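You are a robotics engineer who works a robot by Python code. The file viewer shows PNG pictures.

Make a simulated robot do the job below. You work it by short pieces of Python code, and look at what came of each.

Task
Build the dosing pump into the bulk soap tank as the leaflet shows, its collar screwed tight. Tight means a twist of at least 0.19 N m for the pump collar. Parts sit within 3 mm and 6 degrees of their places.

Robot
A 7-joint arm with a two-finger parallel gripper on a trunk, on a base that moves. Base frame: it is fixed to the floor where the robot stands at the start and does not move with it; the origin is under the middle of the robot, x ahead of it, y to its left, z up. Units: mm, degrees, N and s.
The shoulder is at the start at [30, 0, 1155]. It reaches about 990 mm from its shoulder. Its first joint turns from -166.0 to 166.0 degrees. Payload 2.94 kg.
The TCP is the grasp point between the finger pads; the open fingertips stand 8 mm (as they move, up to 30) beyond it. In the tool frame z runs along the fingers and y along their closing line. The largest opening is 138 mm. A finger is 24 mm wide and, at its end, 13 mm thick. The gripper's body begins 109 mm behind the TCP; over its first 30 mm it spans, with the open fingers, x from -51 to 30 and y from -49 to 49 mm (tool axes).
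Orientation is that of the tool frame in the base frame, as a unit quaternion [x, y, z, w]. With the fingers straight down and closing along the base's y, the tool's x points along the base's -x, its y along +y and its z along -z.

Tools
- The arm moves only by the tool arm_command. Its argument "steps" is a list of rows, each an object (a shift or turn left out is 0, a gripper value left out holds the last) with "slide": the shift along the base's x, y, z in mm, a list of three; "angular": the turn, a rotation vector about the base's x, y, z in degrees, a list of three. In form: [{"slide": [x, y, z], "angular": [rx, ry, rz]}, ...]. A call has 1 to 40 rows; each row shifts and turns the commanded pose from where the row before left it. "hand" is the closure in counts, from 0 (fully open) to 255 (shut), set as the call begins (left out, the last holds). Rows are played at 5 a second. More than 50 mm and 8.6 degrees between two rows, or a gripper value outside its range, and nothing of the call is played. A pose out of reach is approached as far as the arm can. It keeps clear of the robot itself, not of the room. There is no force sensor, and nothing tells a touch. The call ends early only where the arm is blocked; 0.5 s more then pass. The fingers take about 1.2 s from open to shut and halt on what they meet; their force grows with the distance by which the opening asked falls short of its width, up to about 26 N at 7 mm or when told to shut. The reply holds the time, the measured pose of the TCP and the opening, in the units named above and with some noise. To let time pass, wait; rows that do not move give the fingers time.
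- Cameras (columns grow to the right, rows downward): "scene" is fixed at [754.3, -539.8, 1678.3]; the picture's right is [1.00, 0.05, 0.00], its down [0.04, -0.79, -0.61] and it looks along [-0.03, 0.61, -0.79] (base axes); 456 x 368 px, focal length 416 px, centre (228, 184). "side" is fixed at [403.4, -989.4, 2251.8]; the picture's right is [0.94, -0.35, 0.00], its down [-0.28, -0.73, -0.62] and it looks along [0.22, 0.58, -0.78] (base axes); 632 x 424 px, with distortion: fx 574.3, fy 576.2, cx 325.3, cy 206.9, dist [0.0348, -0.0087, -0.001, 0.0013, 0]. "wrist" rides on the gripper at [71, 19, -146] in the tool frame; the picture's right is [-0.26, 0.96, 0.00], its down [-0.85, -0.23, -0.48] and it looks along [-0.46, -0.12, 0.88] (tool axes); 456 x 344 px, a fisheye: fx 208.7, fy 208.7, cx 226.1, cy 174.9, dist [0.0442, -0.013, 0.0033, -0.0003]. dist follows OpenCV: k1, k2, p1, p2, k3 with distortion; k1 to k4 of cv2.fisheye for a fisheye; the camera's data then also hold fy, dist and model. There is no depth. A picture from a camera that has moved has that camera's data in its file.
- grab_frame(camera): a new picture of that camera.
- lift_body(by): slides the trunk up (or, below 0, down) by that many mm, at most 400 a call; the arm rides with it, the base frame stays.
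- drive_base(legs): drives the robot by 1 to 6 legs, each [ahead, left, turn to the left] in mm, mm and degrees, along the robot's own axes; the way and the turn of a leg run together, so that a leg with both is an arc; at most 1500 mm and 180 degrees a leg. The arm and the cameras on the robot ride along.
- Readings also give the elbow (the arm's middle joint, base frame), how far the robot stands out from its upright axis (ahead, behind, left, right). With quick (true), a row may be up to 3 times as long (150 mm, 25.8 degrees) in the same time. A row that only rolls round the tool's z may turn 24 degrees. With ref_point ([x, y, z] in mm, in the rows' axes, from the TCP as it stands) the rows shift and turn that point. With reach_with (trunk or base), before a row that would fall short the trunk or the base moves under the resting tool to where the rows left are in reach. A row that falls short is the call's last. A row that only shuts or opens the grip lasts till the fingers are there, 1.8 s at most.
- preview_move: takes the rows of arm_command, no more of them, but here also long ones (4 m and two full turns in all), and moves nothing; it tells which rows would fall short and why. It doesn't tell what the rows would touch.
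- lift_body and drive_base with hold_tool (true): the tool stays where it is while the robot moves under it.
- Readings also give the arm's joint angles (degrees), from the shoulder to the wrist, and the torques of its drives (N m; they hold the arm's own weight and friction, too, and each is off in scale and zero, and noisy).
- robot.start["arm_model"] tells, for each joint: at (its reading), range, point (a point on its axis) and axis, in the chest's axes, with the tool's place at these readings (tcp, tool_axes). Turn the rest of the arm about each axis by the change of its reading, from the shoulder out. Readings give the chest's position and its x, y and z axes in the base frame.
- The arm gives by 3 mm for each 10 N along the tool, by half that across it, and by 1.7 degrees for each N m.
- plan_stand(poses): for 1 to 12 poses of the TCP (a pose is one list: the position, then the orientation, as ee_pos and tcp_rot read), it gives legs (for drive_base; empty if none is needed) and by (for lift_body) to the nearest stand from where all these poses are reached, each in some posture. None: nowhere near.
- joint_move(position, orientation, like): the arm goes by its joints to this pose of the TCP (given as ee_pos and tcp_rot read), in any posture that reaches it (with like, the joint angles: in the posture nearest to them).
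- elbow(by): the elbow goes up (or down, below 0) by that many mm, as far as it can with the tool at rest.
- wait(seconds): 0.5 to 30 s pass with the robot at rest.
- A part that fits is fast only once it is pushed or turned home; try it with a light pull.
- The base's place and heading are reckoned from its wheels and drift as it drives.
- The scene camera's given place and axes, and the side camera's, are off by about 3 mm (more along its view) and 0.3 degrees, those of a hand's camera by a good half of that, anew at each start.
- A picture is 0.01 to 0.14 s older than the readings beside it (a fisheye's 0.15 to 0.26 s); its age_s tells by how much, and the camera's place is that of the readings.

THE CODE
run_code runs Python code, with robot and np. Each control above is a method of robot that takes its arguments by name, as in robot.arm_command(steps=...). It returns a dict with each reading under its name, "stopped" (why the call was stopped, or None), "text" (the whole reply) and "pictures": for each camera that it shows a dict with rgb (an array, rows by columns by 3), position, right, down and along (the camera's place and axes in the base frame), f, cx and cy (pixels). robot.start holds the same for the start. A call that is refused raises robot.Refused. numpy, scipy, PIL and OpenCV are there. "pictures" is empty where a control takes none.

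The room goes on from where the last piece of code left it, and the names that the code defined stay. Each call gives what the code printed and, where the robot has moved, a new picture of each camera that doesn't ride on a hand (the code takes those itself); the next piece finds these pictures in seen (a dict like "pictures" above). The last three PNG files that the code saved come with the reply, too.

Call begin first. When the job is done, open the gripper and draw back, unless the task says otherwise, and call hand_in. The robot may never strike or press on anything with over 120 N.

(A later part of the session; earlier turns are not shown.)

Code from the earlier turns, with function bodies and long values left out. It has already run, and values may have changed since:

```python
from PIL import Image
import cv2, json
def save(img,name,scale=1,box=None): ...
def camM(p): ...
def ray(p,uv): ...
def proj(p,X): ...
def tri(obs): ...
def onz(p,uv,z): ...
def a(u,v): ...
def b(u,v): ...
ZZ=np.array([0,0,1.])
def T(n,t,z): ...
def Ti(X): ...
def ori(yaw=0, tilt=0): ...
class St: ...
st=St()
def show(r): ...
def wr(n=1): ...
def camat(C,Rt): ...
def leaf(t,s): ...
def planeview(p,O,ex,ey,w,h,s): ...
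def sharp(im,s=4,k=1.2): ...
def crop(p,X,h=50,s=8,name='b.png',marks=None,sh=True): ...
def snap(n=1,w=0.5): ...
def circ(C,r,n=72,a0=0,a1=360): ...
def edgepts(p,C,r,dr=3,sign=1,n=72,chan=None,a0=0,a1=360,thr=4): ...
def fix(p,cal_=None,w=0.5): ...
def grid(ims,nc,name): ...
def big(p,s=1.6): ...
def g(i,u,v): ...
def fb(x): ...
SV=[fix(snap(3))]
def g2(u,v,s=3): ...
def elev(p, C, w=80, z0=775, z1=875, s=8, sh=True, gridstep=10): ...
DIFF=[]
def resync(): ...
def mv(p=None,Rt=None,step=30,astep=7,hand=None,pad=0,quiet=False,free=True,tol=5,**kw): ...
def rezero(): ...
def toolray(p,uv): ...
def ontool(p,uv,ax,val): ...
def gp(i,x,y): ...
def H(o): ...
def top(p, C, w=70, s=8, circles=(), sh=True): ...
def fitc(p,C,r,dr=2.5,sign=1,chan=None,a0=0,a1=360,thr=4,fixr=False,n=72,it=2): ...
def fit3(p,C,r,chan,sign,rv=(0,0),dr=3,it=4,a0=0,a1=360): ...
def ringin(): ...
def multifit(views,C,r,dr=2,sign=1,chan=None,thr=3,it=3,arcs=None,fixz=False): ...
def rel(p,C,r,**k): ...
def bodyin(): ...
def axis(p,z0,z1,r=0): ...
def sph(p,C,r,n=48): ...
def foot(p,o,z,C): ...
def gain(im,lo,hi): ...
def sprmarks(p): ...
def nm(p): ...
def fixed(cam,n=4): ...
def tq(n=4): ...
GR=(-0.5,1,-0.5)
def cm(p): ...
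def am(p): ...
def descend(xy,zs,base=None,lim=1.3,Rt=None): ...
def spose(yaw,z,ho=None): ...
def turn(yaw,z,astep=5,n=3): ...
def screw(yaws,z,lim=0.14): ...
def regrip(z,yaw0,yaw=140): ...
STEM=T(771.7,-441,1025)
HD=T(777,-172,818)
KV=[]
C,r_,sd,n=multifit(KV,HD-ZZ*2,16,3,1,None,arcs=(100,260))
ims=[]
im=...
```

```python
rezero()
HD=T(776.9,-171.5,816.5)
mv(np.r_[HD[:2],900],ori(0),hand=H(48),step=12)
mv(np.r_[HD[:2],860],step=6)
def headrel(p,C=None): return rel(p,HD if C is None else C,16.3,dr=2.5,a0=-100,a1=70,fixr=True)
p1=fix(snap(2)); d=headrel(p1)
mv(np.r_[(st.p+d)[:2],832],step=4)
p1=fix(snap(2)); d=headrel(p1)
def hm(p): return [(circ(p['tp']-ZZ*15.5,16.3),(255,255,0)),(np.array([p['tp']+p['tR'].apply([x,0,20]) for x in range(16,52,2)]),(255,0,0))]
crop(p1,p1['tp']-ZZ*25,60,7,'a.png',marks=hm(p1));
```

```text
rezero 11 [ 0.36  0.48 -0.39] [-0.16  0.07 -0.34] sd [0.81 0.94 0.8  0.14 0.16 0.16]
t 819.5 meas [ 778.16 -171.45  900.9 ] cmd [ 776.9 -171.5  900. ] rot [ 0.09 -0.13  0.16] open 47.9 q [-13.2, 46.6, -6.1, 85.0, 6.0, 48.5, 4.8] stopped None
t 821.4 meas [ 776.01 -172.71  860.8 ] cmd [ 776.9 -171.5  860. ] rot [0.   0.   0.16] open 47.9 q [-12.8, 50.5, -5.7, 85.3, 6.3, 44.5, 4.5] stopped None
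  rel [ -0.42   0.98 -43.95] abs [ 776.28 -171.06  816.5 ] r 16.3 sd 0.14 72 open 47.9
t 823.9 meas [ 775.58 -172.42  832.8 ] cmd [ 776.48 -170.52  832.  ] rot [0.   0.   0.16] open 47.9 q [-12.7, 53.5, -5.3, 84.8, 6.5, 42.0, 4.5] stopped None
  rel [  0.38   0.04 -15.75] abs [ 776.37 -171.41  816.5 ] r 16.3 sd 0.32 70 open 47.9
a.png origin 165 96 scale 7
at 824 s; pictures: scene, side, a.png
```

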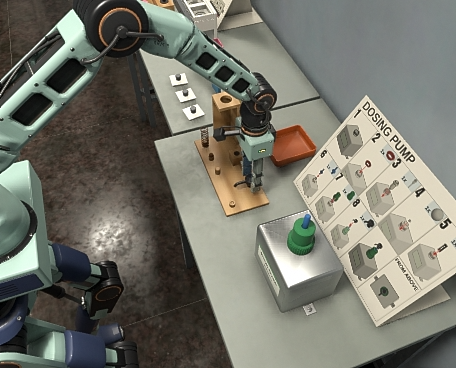

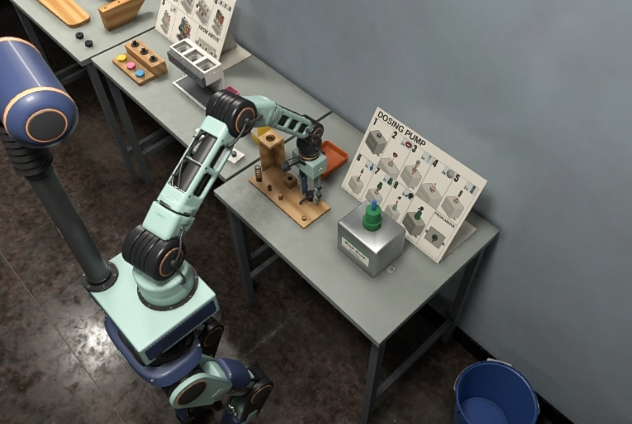

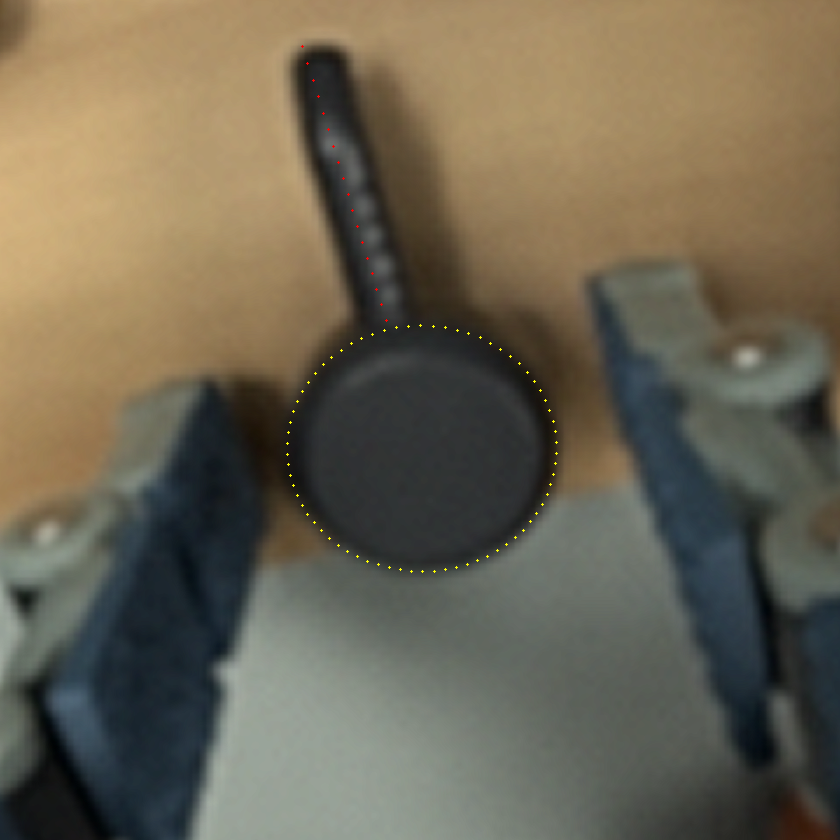

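```python
mv(hand=H(28),pad=4)
p1=fix(snap(2))
mv(st.p+ZZ*30,step=4)
p2=fix(snap(2))
mv(T(776,-175,1095),step=10)
mv(T(771.3,-441,1095),step=10)
mv(T(771.3,-441,1082),step=3)
p3=fix(snap(3))
def sm(p):
    c=p['tp'][:2]; return [(circ(np.r_[c,986.5],21),(255,255,255)),(circ(np.r_[c,988.5],6.2),(0,255,255)),(circ(np.r_[c,922.5],27),(255,0,255))]
grid([crop(p,p['tp']-ZZ*25,60,3.8,None,marks=hm(p)) for p in (p1,p2,p3)],3,'a.png')
crop(p3,p3['tp']-ZZ*80,40,11,'b.png',marks=sm(p3));
print(*tq())
```

```text
t 825.9 meas [ 775.49 -172.39  832.5 ] cmd [ 776.48 -170.52  832.  ] rot [0.   0.   0.16] open 34.2 q [-12.7, 53.5, -5.3, 84.8, 6.5, 41.9, 4.5] stopped None
t 828.5 meas [ 776.15 -170.82  862.9 ] cmd [ 776.48 -170.52  862.  ] rot [0.   0.   0.16] open 34.2 q [-12.9, 50.3, -5.6, 85.2, 6.2, 44.7, 4.7] stopped None
t 834.2 meas [ 778.18 -177.86 1094.4 ] cmd [ 776. -175. 1095.] rot [0.   0.   0.16] open 34.2 q [-12.8, 33.0, -6.7, 74.7, 3.9, 72.5, 5.9] stopped None
t 840.1 meas [ 773.02 -441.23 1094.5 ] cmd [ 771.3 -441.  1095. ] rot [0.   0.   0.16] open 34.2 q [11.0, 36.6, -11.5, 69.0, 7.2, 75.1, -22.4] stopped None
t 841.5 meas [ 773.92 -440.64 1082.2 ] cmd [ 771.3 -441.  1082. ] rot [0.   0.   0.16] open 34.2 q [11.0, 37.0, -11.4, 70.3, 7.2, 73.4, -22.4] stopped None
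b.png origin 185 97 scale 11
[  0.02 -23.75  -0.76  -7.83  -0.06   0.01  -0.03] [0.17 0.08] [ 773.66 -440.74 1082.4 ]
at 844 s; pictures: scene, side, a.png, b.png
```

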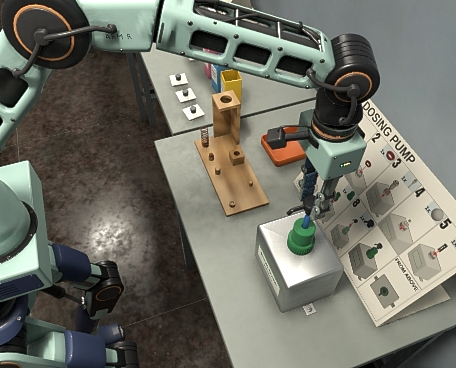

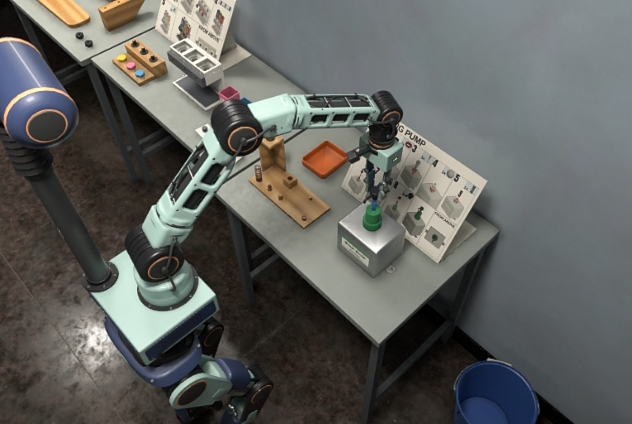

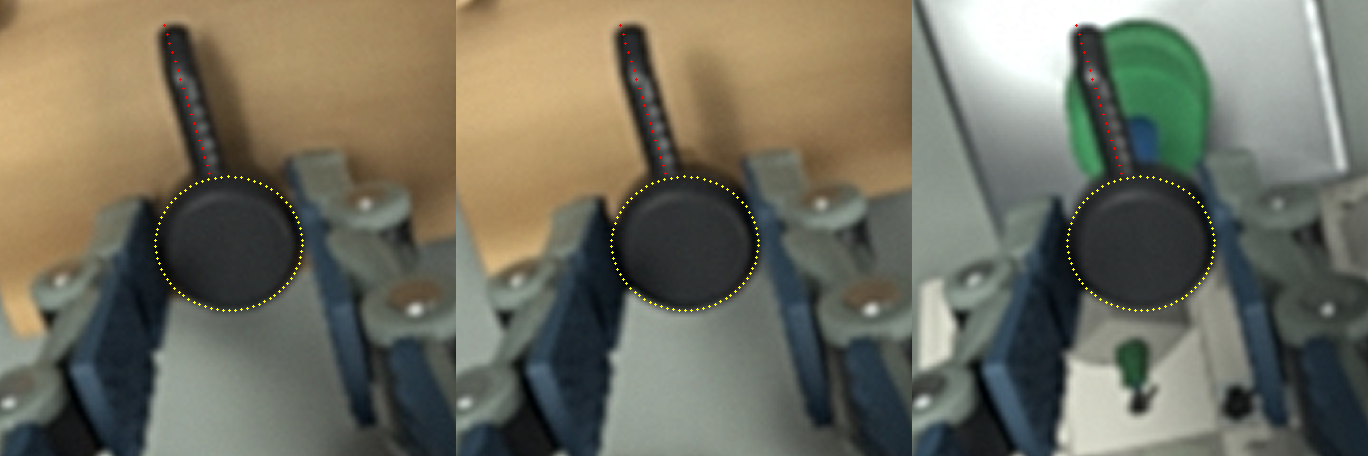

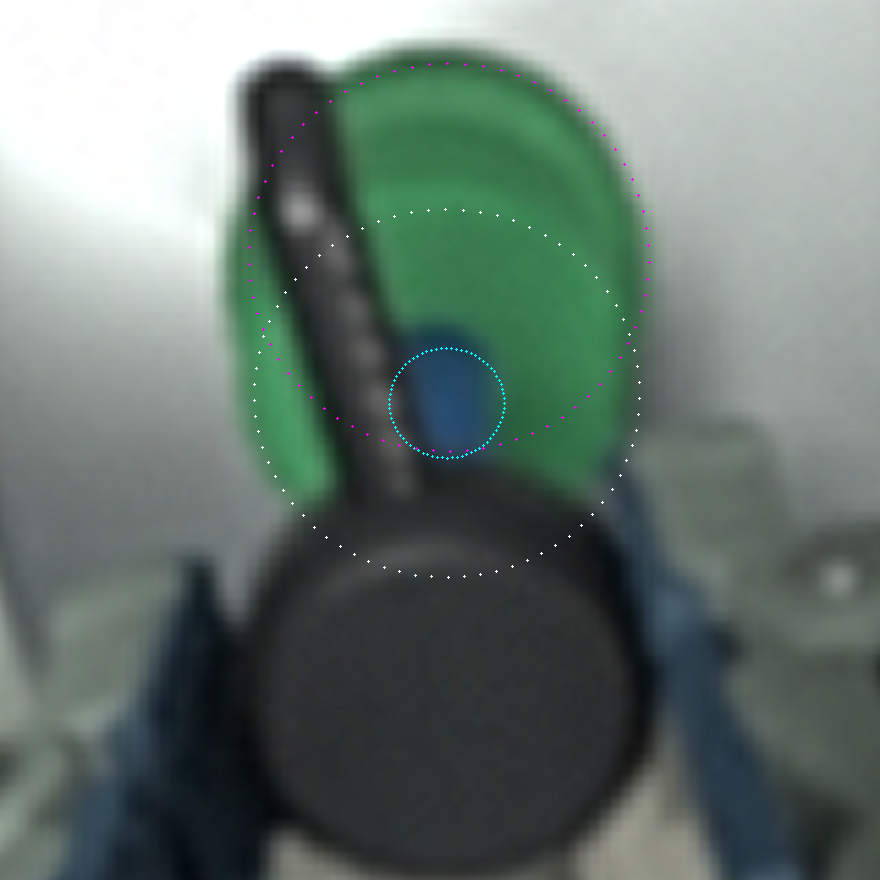

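```python
mv(T(769.0,-441.4,1073),step=2,free=False,tol=7)
p3=fix(snap(3))
rel(p3,T(771.5,-441,922.5),27,dr=3,sign=-1,chan=GR,a0=110,a1=175,fixr=True)
rel(p3,T(771.5,-441,988.2),6.2,dr=2.5,sign=1,chan=GR,a0=90,a1=185,fixr=True)
crop(p3,p3['tp']-ZZ*80,40,11,'b.png',marks=sm(p3));
```

```text
t 845.5 meas [ 771.39 -440.98 1075.2 ] cmd [ 769.  -441.4 1073. ] rot [ 0.09 -0.13  0.16] open 34.2 q [11.1, 36.9, -11.4, 71.9, 7.3, 71.8, -22.7] stopped None
  rel [   1.36   -0.32 -151.5 ] abs [ 771.65 -441.66  922.5 ] r 27.0 sd 0.34 72 open 34.2
  rel [  0.11   1.   -85.8 ] abs [ 770.41 -440.34  988.2 ] r 6.2 sd 0.2 72 open 34.2
b.png origin 185 97 scale 11
at 846 s; pictures: scene, side, b.png
```

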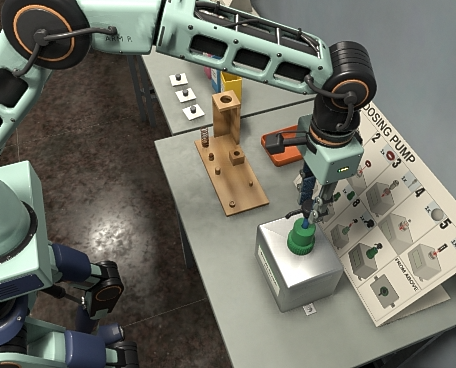

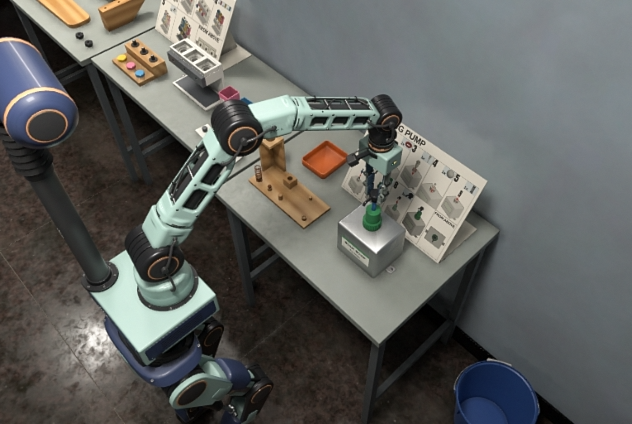

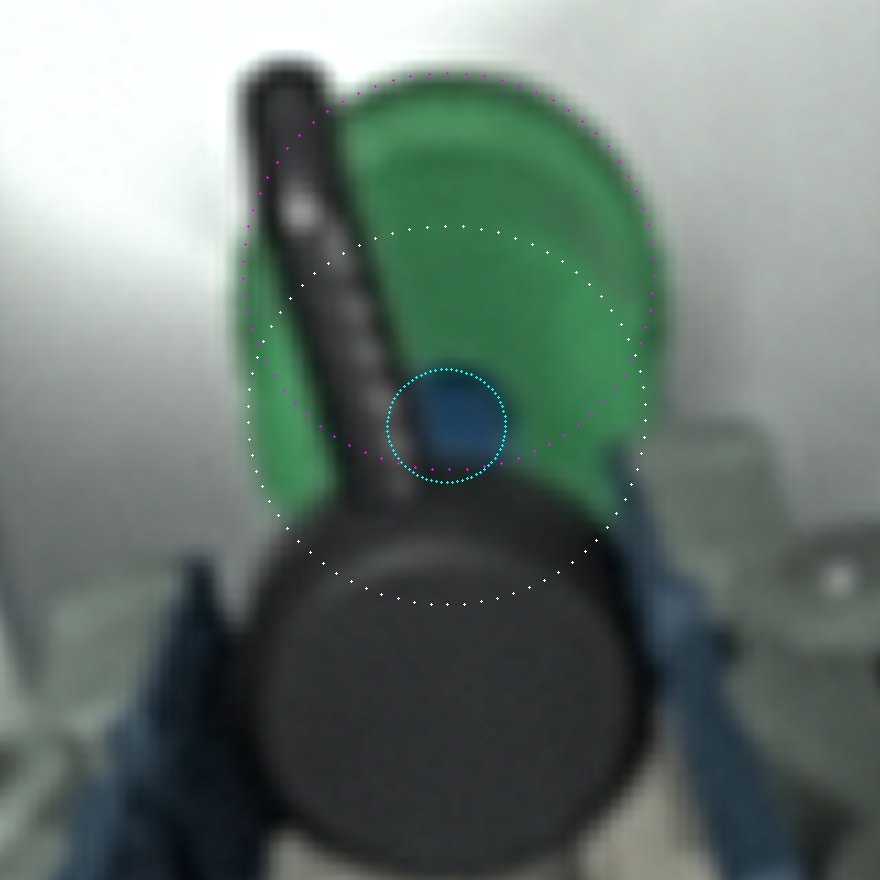

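```python
XY=T(769.1,-441.0,0)
base=descend(XY,[1071,1069,1067,1065,1063,1061,1059,1057,1055,1053,1051,1049,1047,1045],lim=2.0)
p3=fix(snap(2)); crop(p3,p3['tp']-ZZ*40,55,8,'b.png',marks=sm(p3)+hm(p3));
```

```text
1071 [ 771.62 -440.43 1071.8 ] dq2 0.00 dq4 0.00 [ -0.08 -24.    -0.76  -7.75   0.02   0.02  -0.04]
1069 [ 770.99 -441.14 1070.  ] dq2 0.02 dq4 0.19 [ -0.05 -23.98  -0.63  -7.56  -0.03  -0.03  -0.03]
1067 [ 771.74 -439.61 1068.1 ] dq2 -0.18 dq4 0.03 [ -0.28 -24.17  -0.86  -7.72  -0.05  -0.01  -0.05]
1065 [ 771.61 -440.97 1066.4 ] dq2 0.47 dq4 -0.22 [ -0.09 -23.52  -0.75  -7.97  -0.07  -0.05  -0.06]
1063 [ 771.42 -440.13 1065.3 ] dq2 2.01 dq4 0.84 [ -0.14 -21.98  -0.82  -6.91  -0.06   0.08  -0.01]
contact
b.png origin 170 95 scale 8
at 854 s; pictures: scene, side, b.png
```

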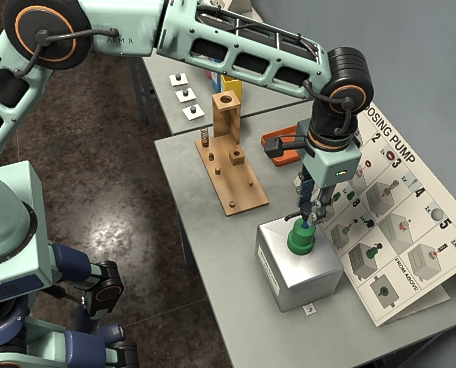

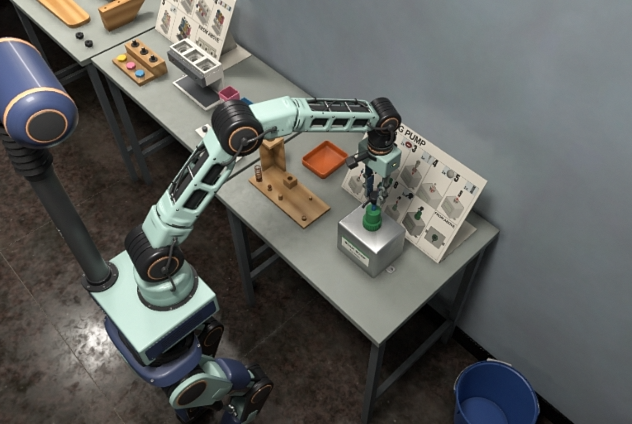

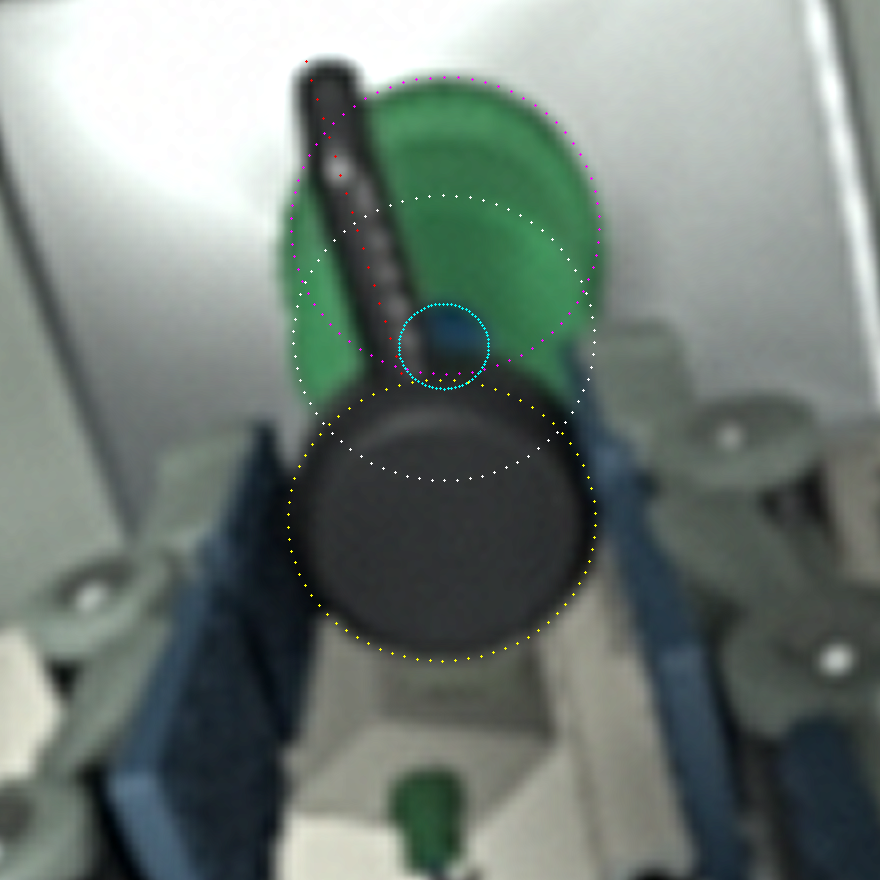

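```python
base=np.array([-0.1,-24.05,-0.75,-7.7,-0.04,0,-0.04])
descend(XY,[1062,1061,1060,1059,1058,1057,1056,1055,1054,1053,1052],base=base,lim=6.5)
p3=fix(snap(2)); crop(p3,p3['tp']-ZZ*40,55,8,'b.png',marks=sm(p3)+hm(p3));
save(robot.grab_frame(camera='scene')['pictures']['scene']['rgb'],'a.png',12,(275,190,340,265))
```

```text
1062 [ 771.19 -441.44 1064.  ] dq2 2.60 dq4 1.08 [  0.27 -21.45  -0.62  -6.62  -0.15   0.01  -0.06]
1061 [ 772.05 -442.24 1063.3 ] dq2 3.23 dq4 1.31 [  0.33 -20.82  -0.7   -6.39  -0.14  -0.01  -0.03]
1060 [ 771.22 -441.89 1062.6 ] dq2 2.70 dq4 1.00 [  0.14 -21.36  -0.63  -6.71  -0.12   0.03  -0.05]
1059 [ 771.13 -441.85 1062.4 ] dq2 3.35 dq4 1.42 [  0.27 -20.7   -0.49  -6.28  -0.12   0.04  -0.06]
1058 [ 771.39 -440.98 1062.1 ] dq2 4.17 dq4 2.03 [  0.34 -19.88  -0.81  -5.67  -0.07  -0.05  -0.  ]
1057 [ 770.95 -441.77 1061.9 ] dq2 4.80 dq4 2.11 [  0.36 -19.25  -0.43  -5.59  -0.18  -0.05   0.01]
1056 [ 771.02 -441.59 1061.8 ] dq2 5.91 dq4 2.51 [  0.05 -18.14  -0.59  -5.19  -0.2   -0.05  -0.03]
1055 [ 770.99 -441.14 1060.2 ] dq2 6.70 dq4 2.67 [  0.15 -17.35  -0.5   -5.03  -0.15  -0.08  -0.02]
contact
b.png origin 170 95 scale 8
at 866 s; pictures: scene, side, b.png, a.png
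```

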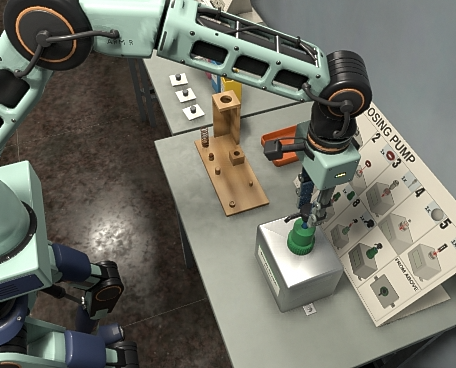

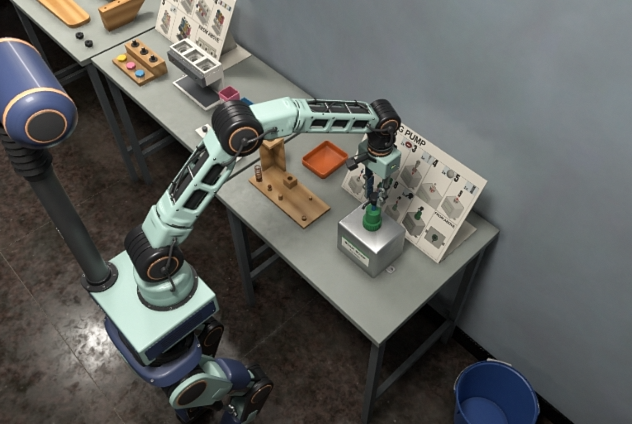

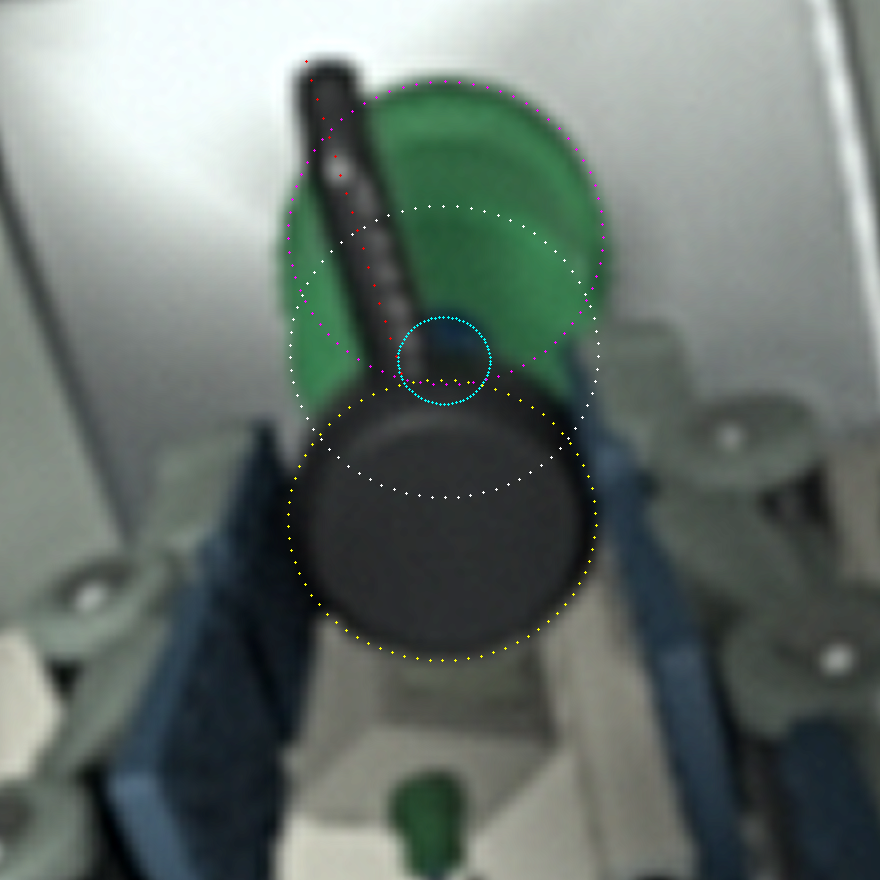

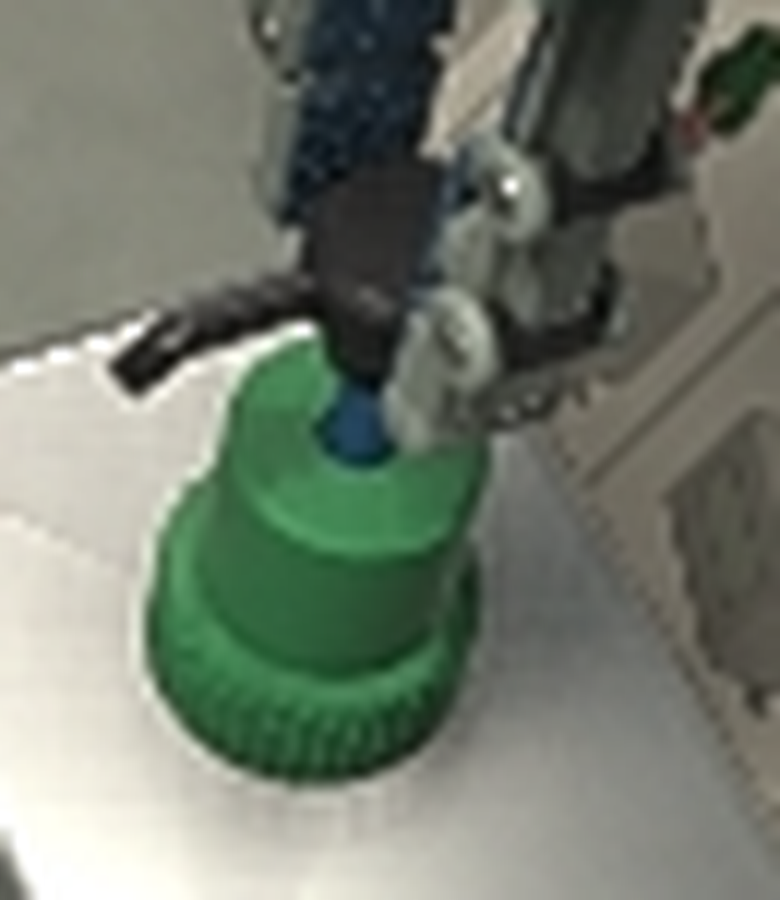

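```python
descend(XY,[1057,1059,1061,1063,1065,1067,1069],base=base,lim=20)
p3=fix(snap(2)); crop(p3,p3['tp']-ZZ*40,55,8,'b.png',marks=sm(p3)+hm(p3));
```

```text
1057 [ 770.26 -440.83 1059.9 ] dq2 4.77 dq4 1.95 [ -0.01 -19.29  -0.53  -5.75  -0.1    0.26  -0.03]
1059 [ 772.28 -441.68 1060.1 ] dq2 2.19 dq4 0.91 [  0.15 -21.86  -0.46  -6.79  -0.12  -0.12   0.01]
1061 [ 772.53 -441.35 1061.6 ] dq2 -0.25 dq4 -0.13 [ -0.16 -24.3   -0.74  -7.83  -0.01  -0.03  -0.03]
1063 [ 770.77 -441.16 1060.8 ] dq2 -2.63 dq4 -1.53 [ -0.1  -26.68  -0.83  -9.23  -0.01  -0.24  -0.04]
1065 [ 770.2 -440.7 1066. ] dq2 0.56 dq4 -0.27 [ -0.19 -23.49  -0.71  -7.97  -0.05   0.05  -0.01]
1067 [ 771.46 -442.1  1068.4 ] dq2 0.33 dq4 -0.00 [ -0.03 -23.72  -0.62  -7.71  -0.01  -0.01  -0.03]
1069 [ 769.87 -441.75 1071.  ] dq2 0.12 dq4 -0.16 [ -0.23 -23.93  -0.49  -7.86  -0.03  -0.05  -0.03]
b.png origin 170 95 scale 8
at 877 s; pictures: scene, side, b.png
```

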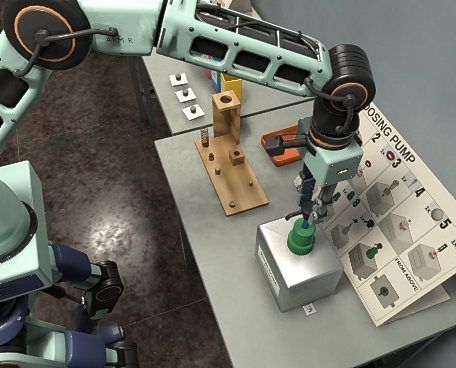

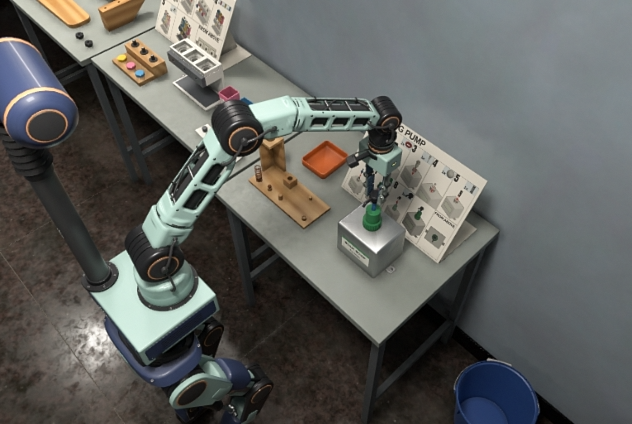

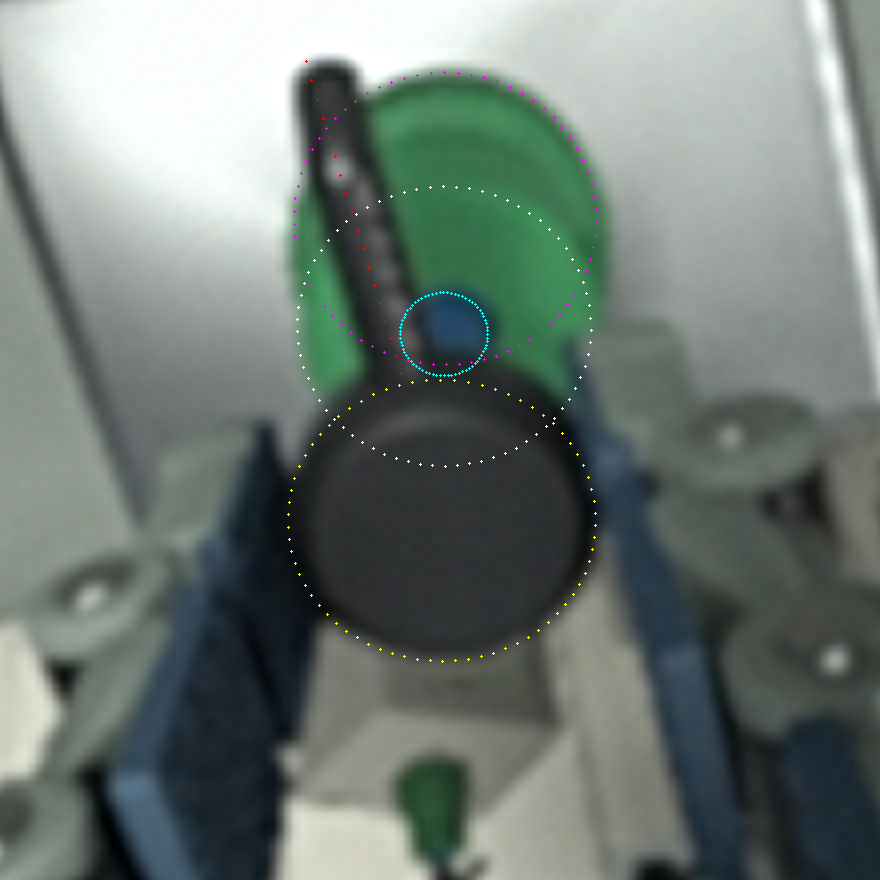

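```python
XY=T(769.6,-440.7,0)
descend(XY,np.arange(1066,1035,-1.5),base=base,lim=13.5)
p3=fix(snap(2)); crop(p3,p3['tp']-ZZ*40,55,8,'b.png',marks=sm(p3)+hm(p3));
save(robot.grab_frame(camera='scene')['pictures']['scene']['rgb'],'a.png',12,(275,190,340,265))
```

```text
1066.0 [ 772.05 -441.48 1067.2 ] dq2 0.06 dq4 -0.37 [  0.07 -23.99  -0.71  -8.07  -0.01   0.    -0.03]
1064.5 [ 770.97 -441.46 1066.3 ] dq2 0.63 dq4 0.19 [ -0.23 -23.42  -0.76  -7.51  -0.05  -0.04  -0.04]
1063.0 [ 770.63 -441.75 1064.7 ] dq2 2.14 dq4 0.70 [  0.01 -21.91  -0.52  -7.    -0.    -0.05  -0.01]
1061.5 [ 770.89 -441.64 1065.2 ] dq2 2.30 dq4 1.14 [  0.01 -21.75  -0.57  -6.56   0.07  -0.1   -0.02]
1060.0 [ 772.07 -441.16 1061.7 ] dq2 2.36 dq4 0.75 [ -0.11 -21.69  -0.88  -6.95  -0.06  -0.18  -0.04]
1058.5 [ 772.22 -442.09 1061.  ] dq2 3.71 dq4 1.53 [  0.22 -20.34  -0.59  -6.17   0.03  -0.22  -0.04]
1057.0 [ 772.   -442.11 1060.7 ] dq2 4.43 dq4 1.89 [ -0.3  -19.62  -0.35  -5.81   0.    -0.2   -0.07]
1055.5 [ 772.21 -441.87 1061.2 ] dq2 5.70 dq4 2.52 [ -0.36 -18.36  -0.45  -5.18   0.1   -0.14  -0.04]
1054.0 [ 772.04 -442.01 1060.8 ] dq2 6.88 dq4 2.73 [ -0.2  -17.18  -0.19  -4.97   0.02  -0.17  -0.04]
1052.5 [ 771.76 -441.14 1059.4 ] dq2 7.82 dq4 3.03 [  0.12 -16.23  -0.22  -4.67  -0.01  -0.64  -0.01]
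1051.0 [ 770.88 -442.18 1056.3 ] dq2 6.34 dq4 2.83 [  0.03 -17.71  -0.46  -4.88   0.01  -0.17  -0.06]
1049.5 [ 771.09 -441.94 1054.7 ] dq2 6.68 dq4 2.62 [  0.29 -17.37  -0.51  -5.08  -0.01  -0.61  -0.01]
1048.0 [ 770.81 -441.83 1054.6 ] dq2 8.16 dq4 3.50 [  0.1  -15.89  -0.54  -4.2   -0.02  -0.23  -0.01]
DEVIATION [ 1.12 -1.09  7.9 ] clock: 896.3
ee_pos: [881.7, -108.6, 1054.4]
tcp_rot: [-0.198, 0.98, 0.001, 0.003]
opening: 34.2
joint angles: [11.2, 37.8, -11.1, 73.7, 7.4, 68.9, -22.8]
joint torques: [-0.06, -13.75, -0.37, -2.89, 0.0, -0.41, -0.06]
elbow: [543.3, -112.4, 1419.6]
joints allow a turn about the tool's z of: [220.0, -180.0]
trunk travel left (down, up): [-375.0, 79.0]
robot x, y, heading: [273.6, -167.8, 22.7]
stands out: [637.0, 283.0, 283.0, 283.0]
chest position: [270.7, -169.4, 1155.0]
chest axes: [[0.9218, 0.3876, 0.0016], [-0.3876, 0.9218, -0.0005], [-0.0016, -0.0002, 1.0]]
Traceback (most recent call last):
  File "code92", line 3, in <module>
    descend(XY,np.arange(1066,1035,-1.5),base=base,lim=13.5)
    ~~~~~~~^^^^^^^^^^^^^^^^^^^^^^^^^^^^^^^^^^^^^^^^^^^^^^^^^
  File "code69", line 4, in descend
    r=mv(np.r_[xy[:2],z],Rt,step=3,free=False,quiet=True,tol=8)
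  File "code19", line 21, in mv
    print('DEVIATION',Ti(e),r['text']); raise RuntimeError('deviation')
                                        ^^^^^^^^^^^^^^^^^^^^^^^^^^^^^^^
RuntimeError: deviation
at 896 s; pictures: scene, side
```

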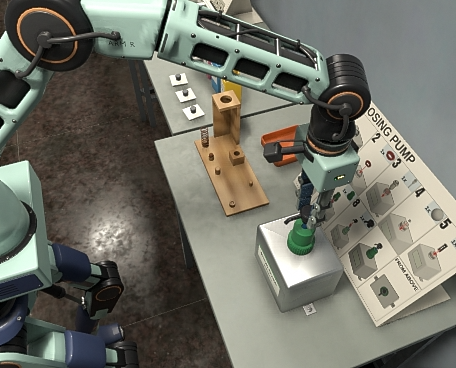

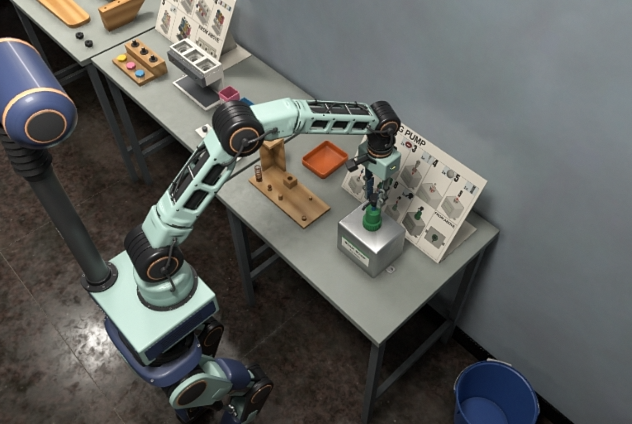

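```python
def push(zs,lim):
    for z in zs:
        r=mv(np.r_[XY[:2],z],step=3,free=False,quiet=True,tol=16)
        t,_,m=tq(2); dt=t-base; print(z,m,'dq2 %.2f dq4 %.2f'%(dt[1],dt[3]),t,st.last['opening'])
        if dt[1]>lim: break
push(np.arange(1045.5,1030,-1.),16)
p3=fix(snap(2),w=1); crop(p3,p3['tp']-ZZ*40,55,8,'b.png',marks=sm(p3)+hm(p3));
save(robot.grab_frame(camera='scene')['pictures']['scene']['rgb'],'a.png',12,(275,190,340,265))
```

```text
1045.5 [ 771.16 -442.3  1054.3 ] dq2 10.91 dq4 4.70 [ -0.07 -13.14  -0.26  -3.    -0.06  -0.18  -0.01] 34.2
1044.5 [ 771.22 -441.13 1053.9 ] dq2 10.88 dq4 4.61 [ -0.04 -13.17  -0.34  -3.09  -0.07  -0.26  -0.04] 34.2
1043.5 [ 771.29 -441.48 1052.7 ] dq2 10.92 dq4 4.45 [  0.17 -13.13  -0.39  -3.25  -0.1   -0.32  -0.02] 33.4
1042.5 [ 773.57 -441.47 1050.5 ] dq2 10.63 dq4 4.17 [  0.16 -13.42  -0.11  -3.53  -0.1   -0.41  -0.07] 33.4
1041.5 [ 771.71 -441.77 1049.7 ] dq2 10.50 dq4 4.46 [  0.25 -13.55  -0.32  -3.25  -0.06  -0.46  -0.07] 33.4
1040.5 [ 772.64 -441.62 1048.1 ] dq2 10.68 dq4 4.85 [  0.09 -13.38  -0.09  -2.85  -0.07   0.     0.01] 33.4
1039.5 [ 772.13 -440.75 1047.  ] dq2 10.55 dq4 4.50 [  0.05 -13.5   -0.22  -3.2   -0.01   0.09  -0.04] 33.4
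1038.5 [ 772.13 -440.75 1047.  ] dq2 10.45 dq4 4.60 [ -0.07 -13.6   -0.18  -3.1   -0.02   0.08  -0.03] 33.4
1037.5 [ 772.67 -442.06 1046.4 ] dq2 10.41 dq4 4.66 [  0.11 -13.64   0.    -3.04  -0.05   0.01  -0.04] 33.4
1036.5 [ 770.9 -441.1 1045.3] dq2 10.28 dq4 4.99 [  0.01 -13.77  -0.29  -2.71  -0.05   0.17  -0.06] 33.4
1035.5 [ 771.97 -441.66 1044.6 ] dq2 10.25 dq4 4.54 [  0.21 -13.8   -0.15  -3.16  -0.03  -0.01  -0.05] 33.4
1034.5 [ 772.07 -440.4  1042.1 ] dq2 9.96 dq4 4.21 [  0.21 -14.09  -0.32  -3.49  -0.04  -0.04  -0.06] 33.4
1033.5 [ 771.92 -441.53 1040.9 ] dq2 10.09 dq4 4.38 [ -0.24 -13.96  -0.32  -3.33  -0.03  -0.07  -0.04] 33.4
1032.5 [ 772.14 -441.51 1040.5 ] dq2 9.80 dq4 4.37 [  0.07 -14.25  -0.55  -3.33  -0.07  -0.13  -0.02] 33.4
1031.5 [ 771.84 -442.47 1039.1 ] dq2 9.84 dq4 4.32 [  0.01 -14.21  -0.22  -3.38  -0.02  -0.07  -0.03] 33.4
1030.5 [ 772.03 -442.55 1038.6 ] dq2 9.39 dq4 4.44 [  0.04 -14.66  -0.28  -3.26  -0.08  -0.11  -0.03] 33.4
b.png origin 170 94 scale 8
at 920 s; pictures: scene, side, b.png, a.png
```

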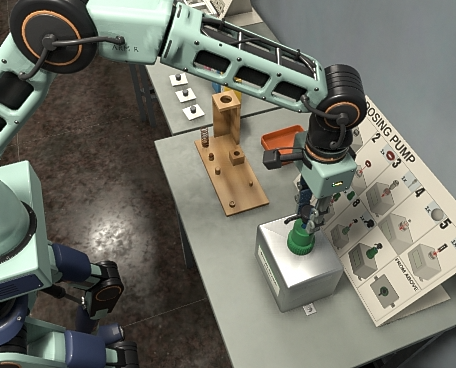

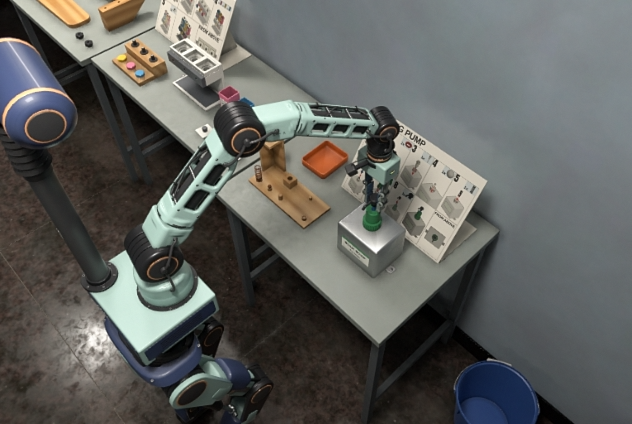

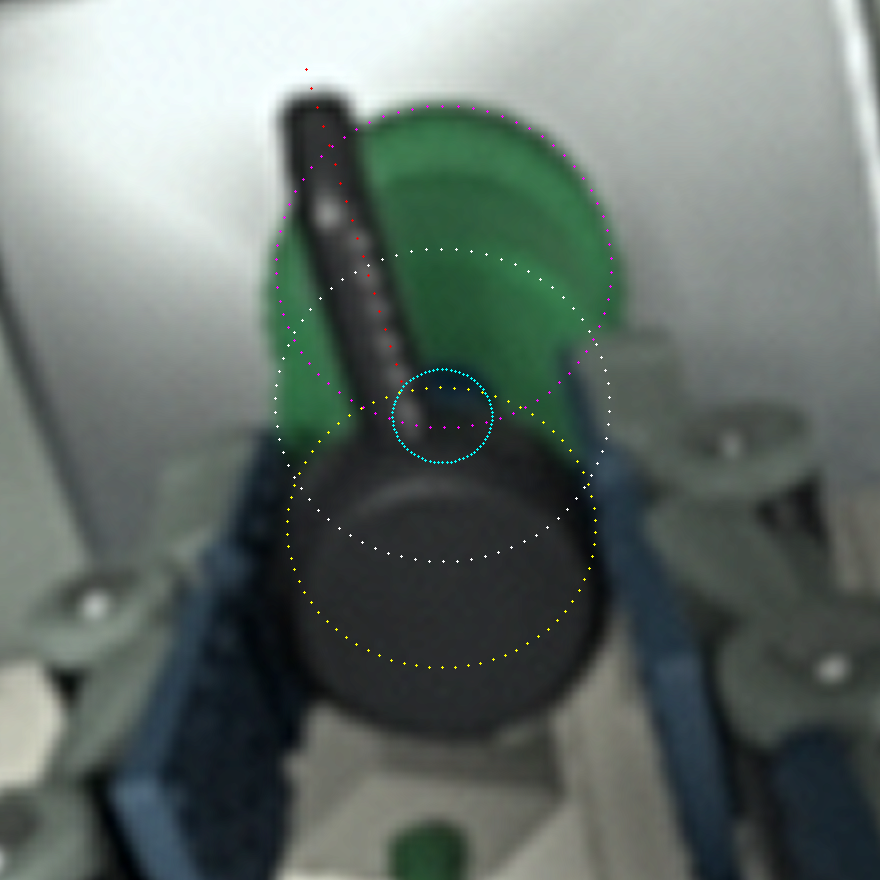

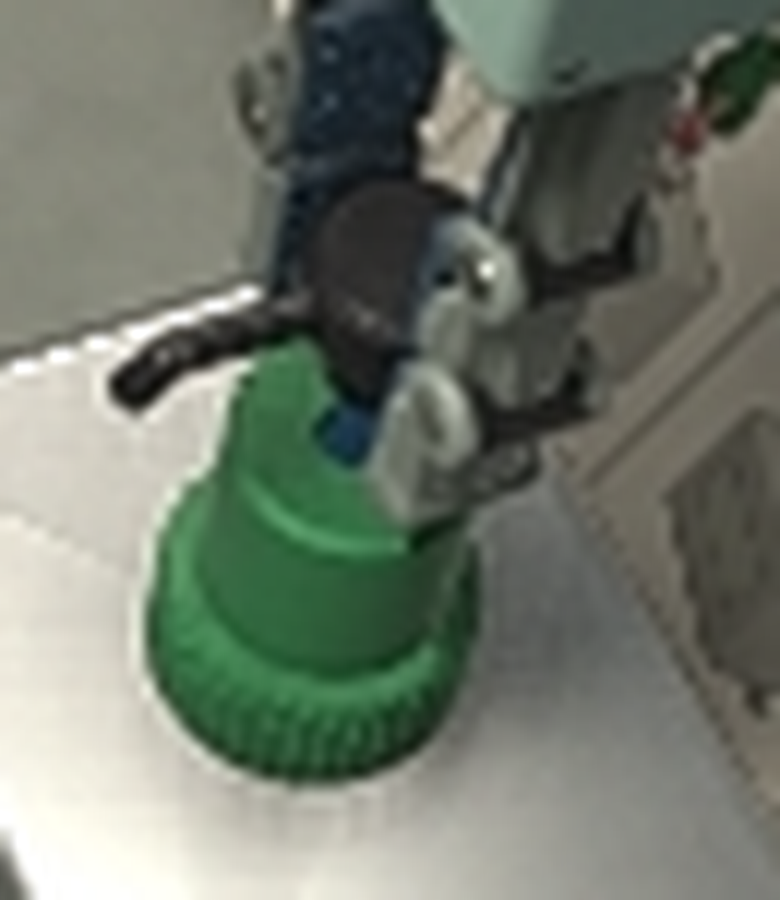

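```python
for z in (1034,1037,1039,1041,1042.5,1044):
    r=mv(np.r_[XY[:2],z],step=3,free=False,quiet=True,tol=16)
    t,_,m=tq(2); dt=t-base; print(z,m,'dq2 %.2f dq4 %.2f'%(dt[1],dt[3]),t)
    if dt[1]<-3.6: break
mv(np.r_[XY[:2],1038.5],step=3,free=False,quiet=True,tol=16)
mv(hand=H(60),pad=3,free=False)
mv(T(770.5,-441,1100),step=8,hand=H(90))
DIFF.clear()
KV=[]
for (n,t,z,yaw) in [(771.3,-441,1085,0),(771.3,-441,1085,70),(771.3,-441,1085,-70),(830,-460,1085,0)]:
    mv(T(n,t,z),ori(yaw),astep=8.5,step=15); KV.append(fix(snap(3)))
C,r_,sd,n=multifit(KV,T(771.6,-441,1039),16.3,3,1,None,arcs=(100,260)); print('cap far',Ti(C),r_,sd,n); HT=C
ims=[]
for q in KV:
    im=top(q,T(771.6,-441,1034),130,5,(16,)); cv2.line(im,(325,325),(325,650),(255,255,0),1); ims.append(im)
grid(ims,2,'a.png')
```

```text
1034 [ 772.25 -442.54 1038.6 ] dq2 5.83 dq4 2.26 [  0.16 -18.22  -0.62  -5.44  -0.04   0.04  -0.03]
1037 [ 772.16 -442.5  1038.7 ] dq2 1.98 dq4 1.17 [ -0.08 -22.07  -0.67  -6.53  -0.07   0.05  -0.02]
1039 [ 771.72 -441.23 1040.5 ] dq2 -0.30 dq4 0.21 [ -0.1  -24.36  -0.91  -7.49  -0.04  -0.08  -0.02]
1041 [ 771.62 -441.19 1040.9 ] dq2 -2.09 dq4 -0.89 [ -0.32 -26.14  -0.71  -8.59  -0.02  -0.24  -0.01]
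1042.5 [ 772.34 -441.81 1040.4 ] dq2 -5.61 dq4 -2.69 [ -0.12 -29.66  -1.14 -10.39   0.01  -0.59   0.  ]
t 929.5 meas [ 770.61 -440.76 1039.5 ] cmd [ 769.6 -440.7 1038.5] rot [ 0.07 -0.25  0.16] open 60.2 q [11.2, 38.6, -10.9, 74.8, 7.4, 67.3, -22.8] stopped None
t 931.6 meas [ 772.19 -440.88 1100.3 ] cmd [ 770.5 -441.  1100. ] rot [ 0.07 -0.25  0.16] open 89.9 q [11.4, 36.1, -11.0, 68.8, 6.8, 75.7, -22.2] stopped None
t 932.4 meas [ 773.32 -441.8  1086.5 ] cmd [ 771.3 -441.  1085. ] rot [ 0.09 -0.13  0.16] open 89.9 q [11.4, 36.9, -10.9, 69.8, 6.9, 73.9, -22.3] stopped None
t 935.0 meas [ 772.86 -441.6  1086.2 ] cmd [ 771.3 -441.  1085. ] rot [ 0.02  0.12 70.44] open 89.9 q [20.1, 36.5, 3.7, 69.9, -2.3, 73.7, -86.9] stopped None
t 939.2 meas [ 773.88 -440.73 1086.2 ] cmd [ 771.3 -441.  1085. ] rot [  0.24  -0.05 -70.34] open 89.9 q [2.9, 38.5, -25.5, 70.1, 16.3, 74.9, 42.5] stopped None
t 942.0 meas [ 832.57 -460.08 1086.2 ] cmd [ 830. -460. 1085.] rot [0.05 0.22 0.27] open 89.9 q [13.7, 50.2, -10.3, 46.2, 7.9, 84.4, -21.3] stopped None
cap far [ 770.96 -441.04 1036.9 ] 17.102053188472055 0.506069154145093 [60, 60, 60, 60]
at 942 s; pictures: scene, side, a.png
```

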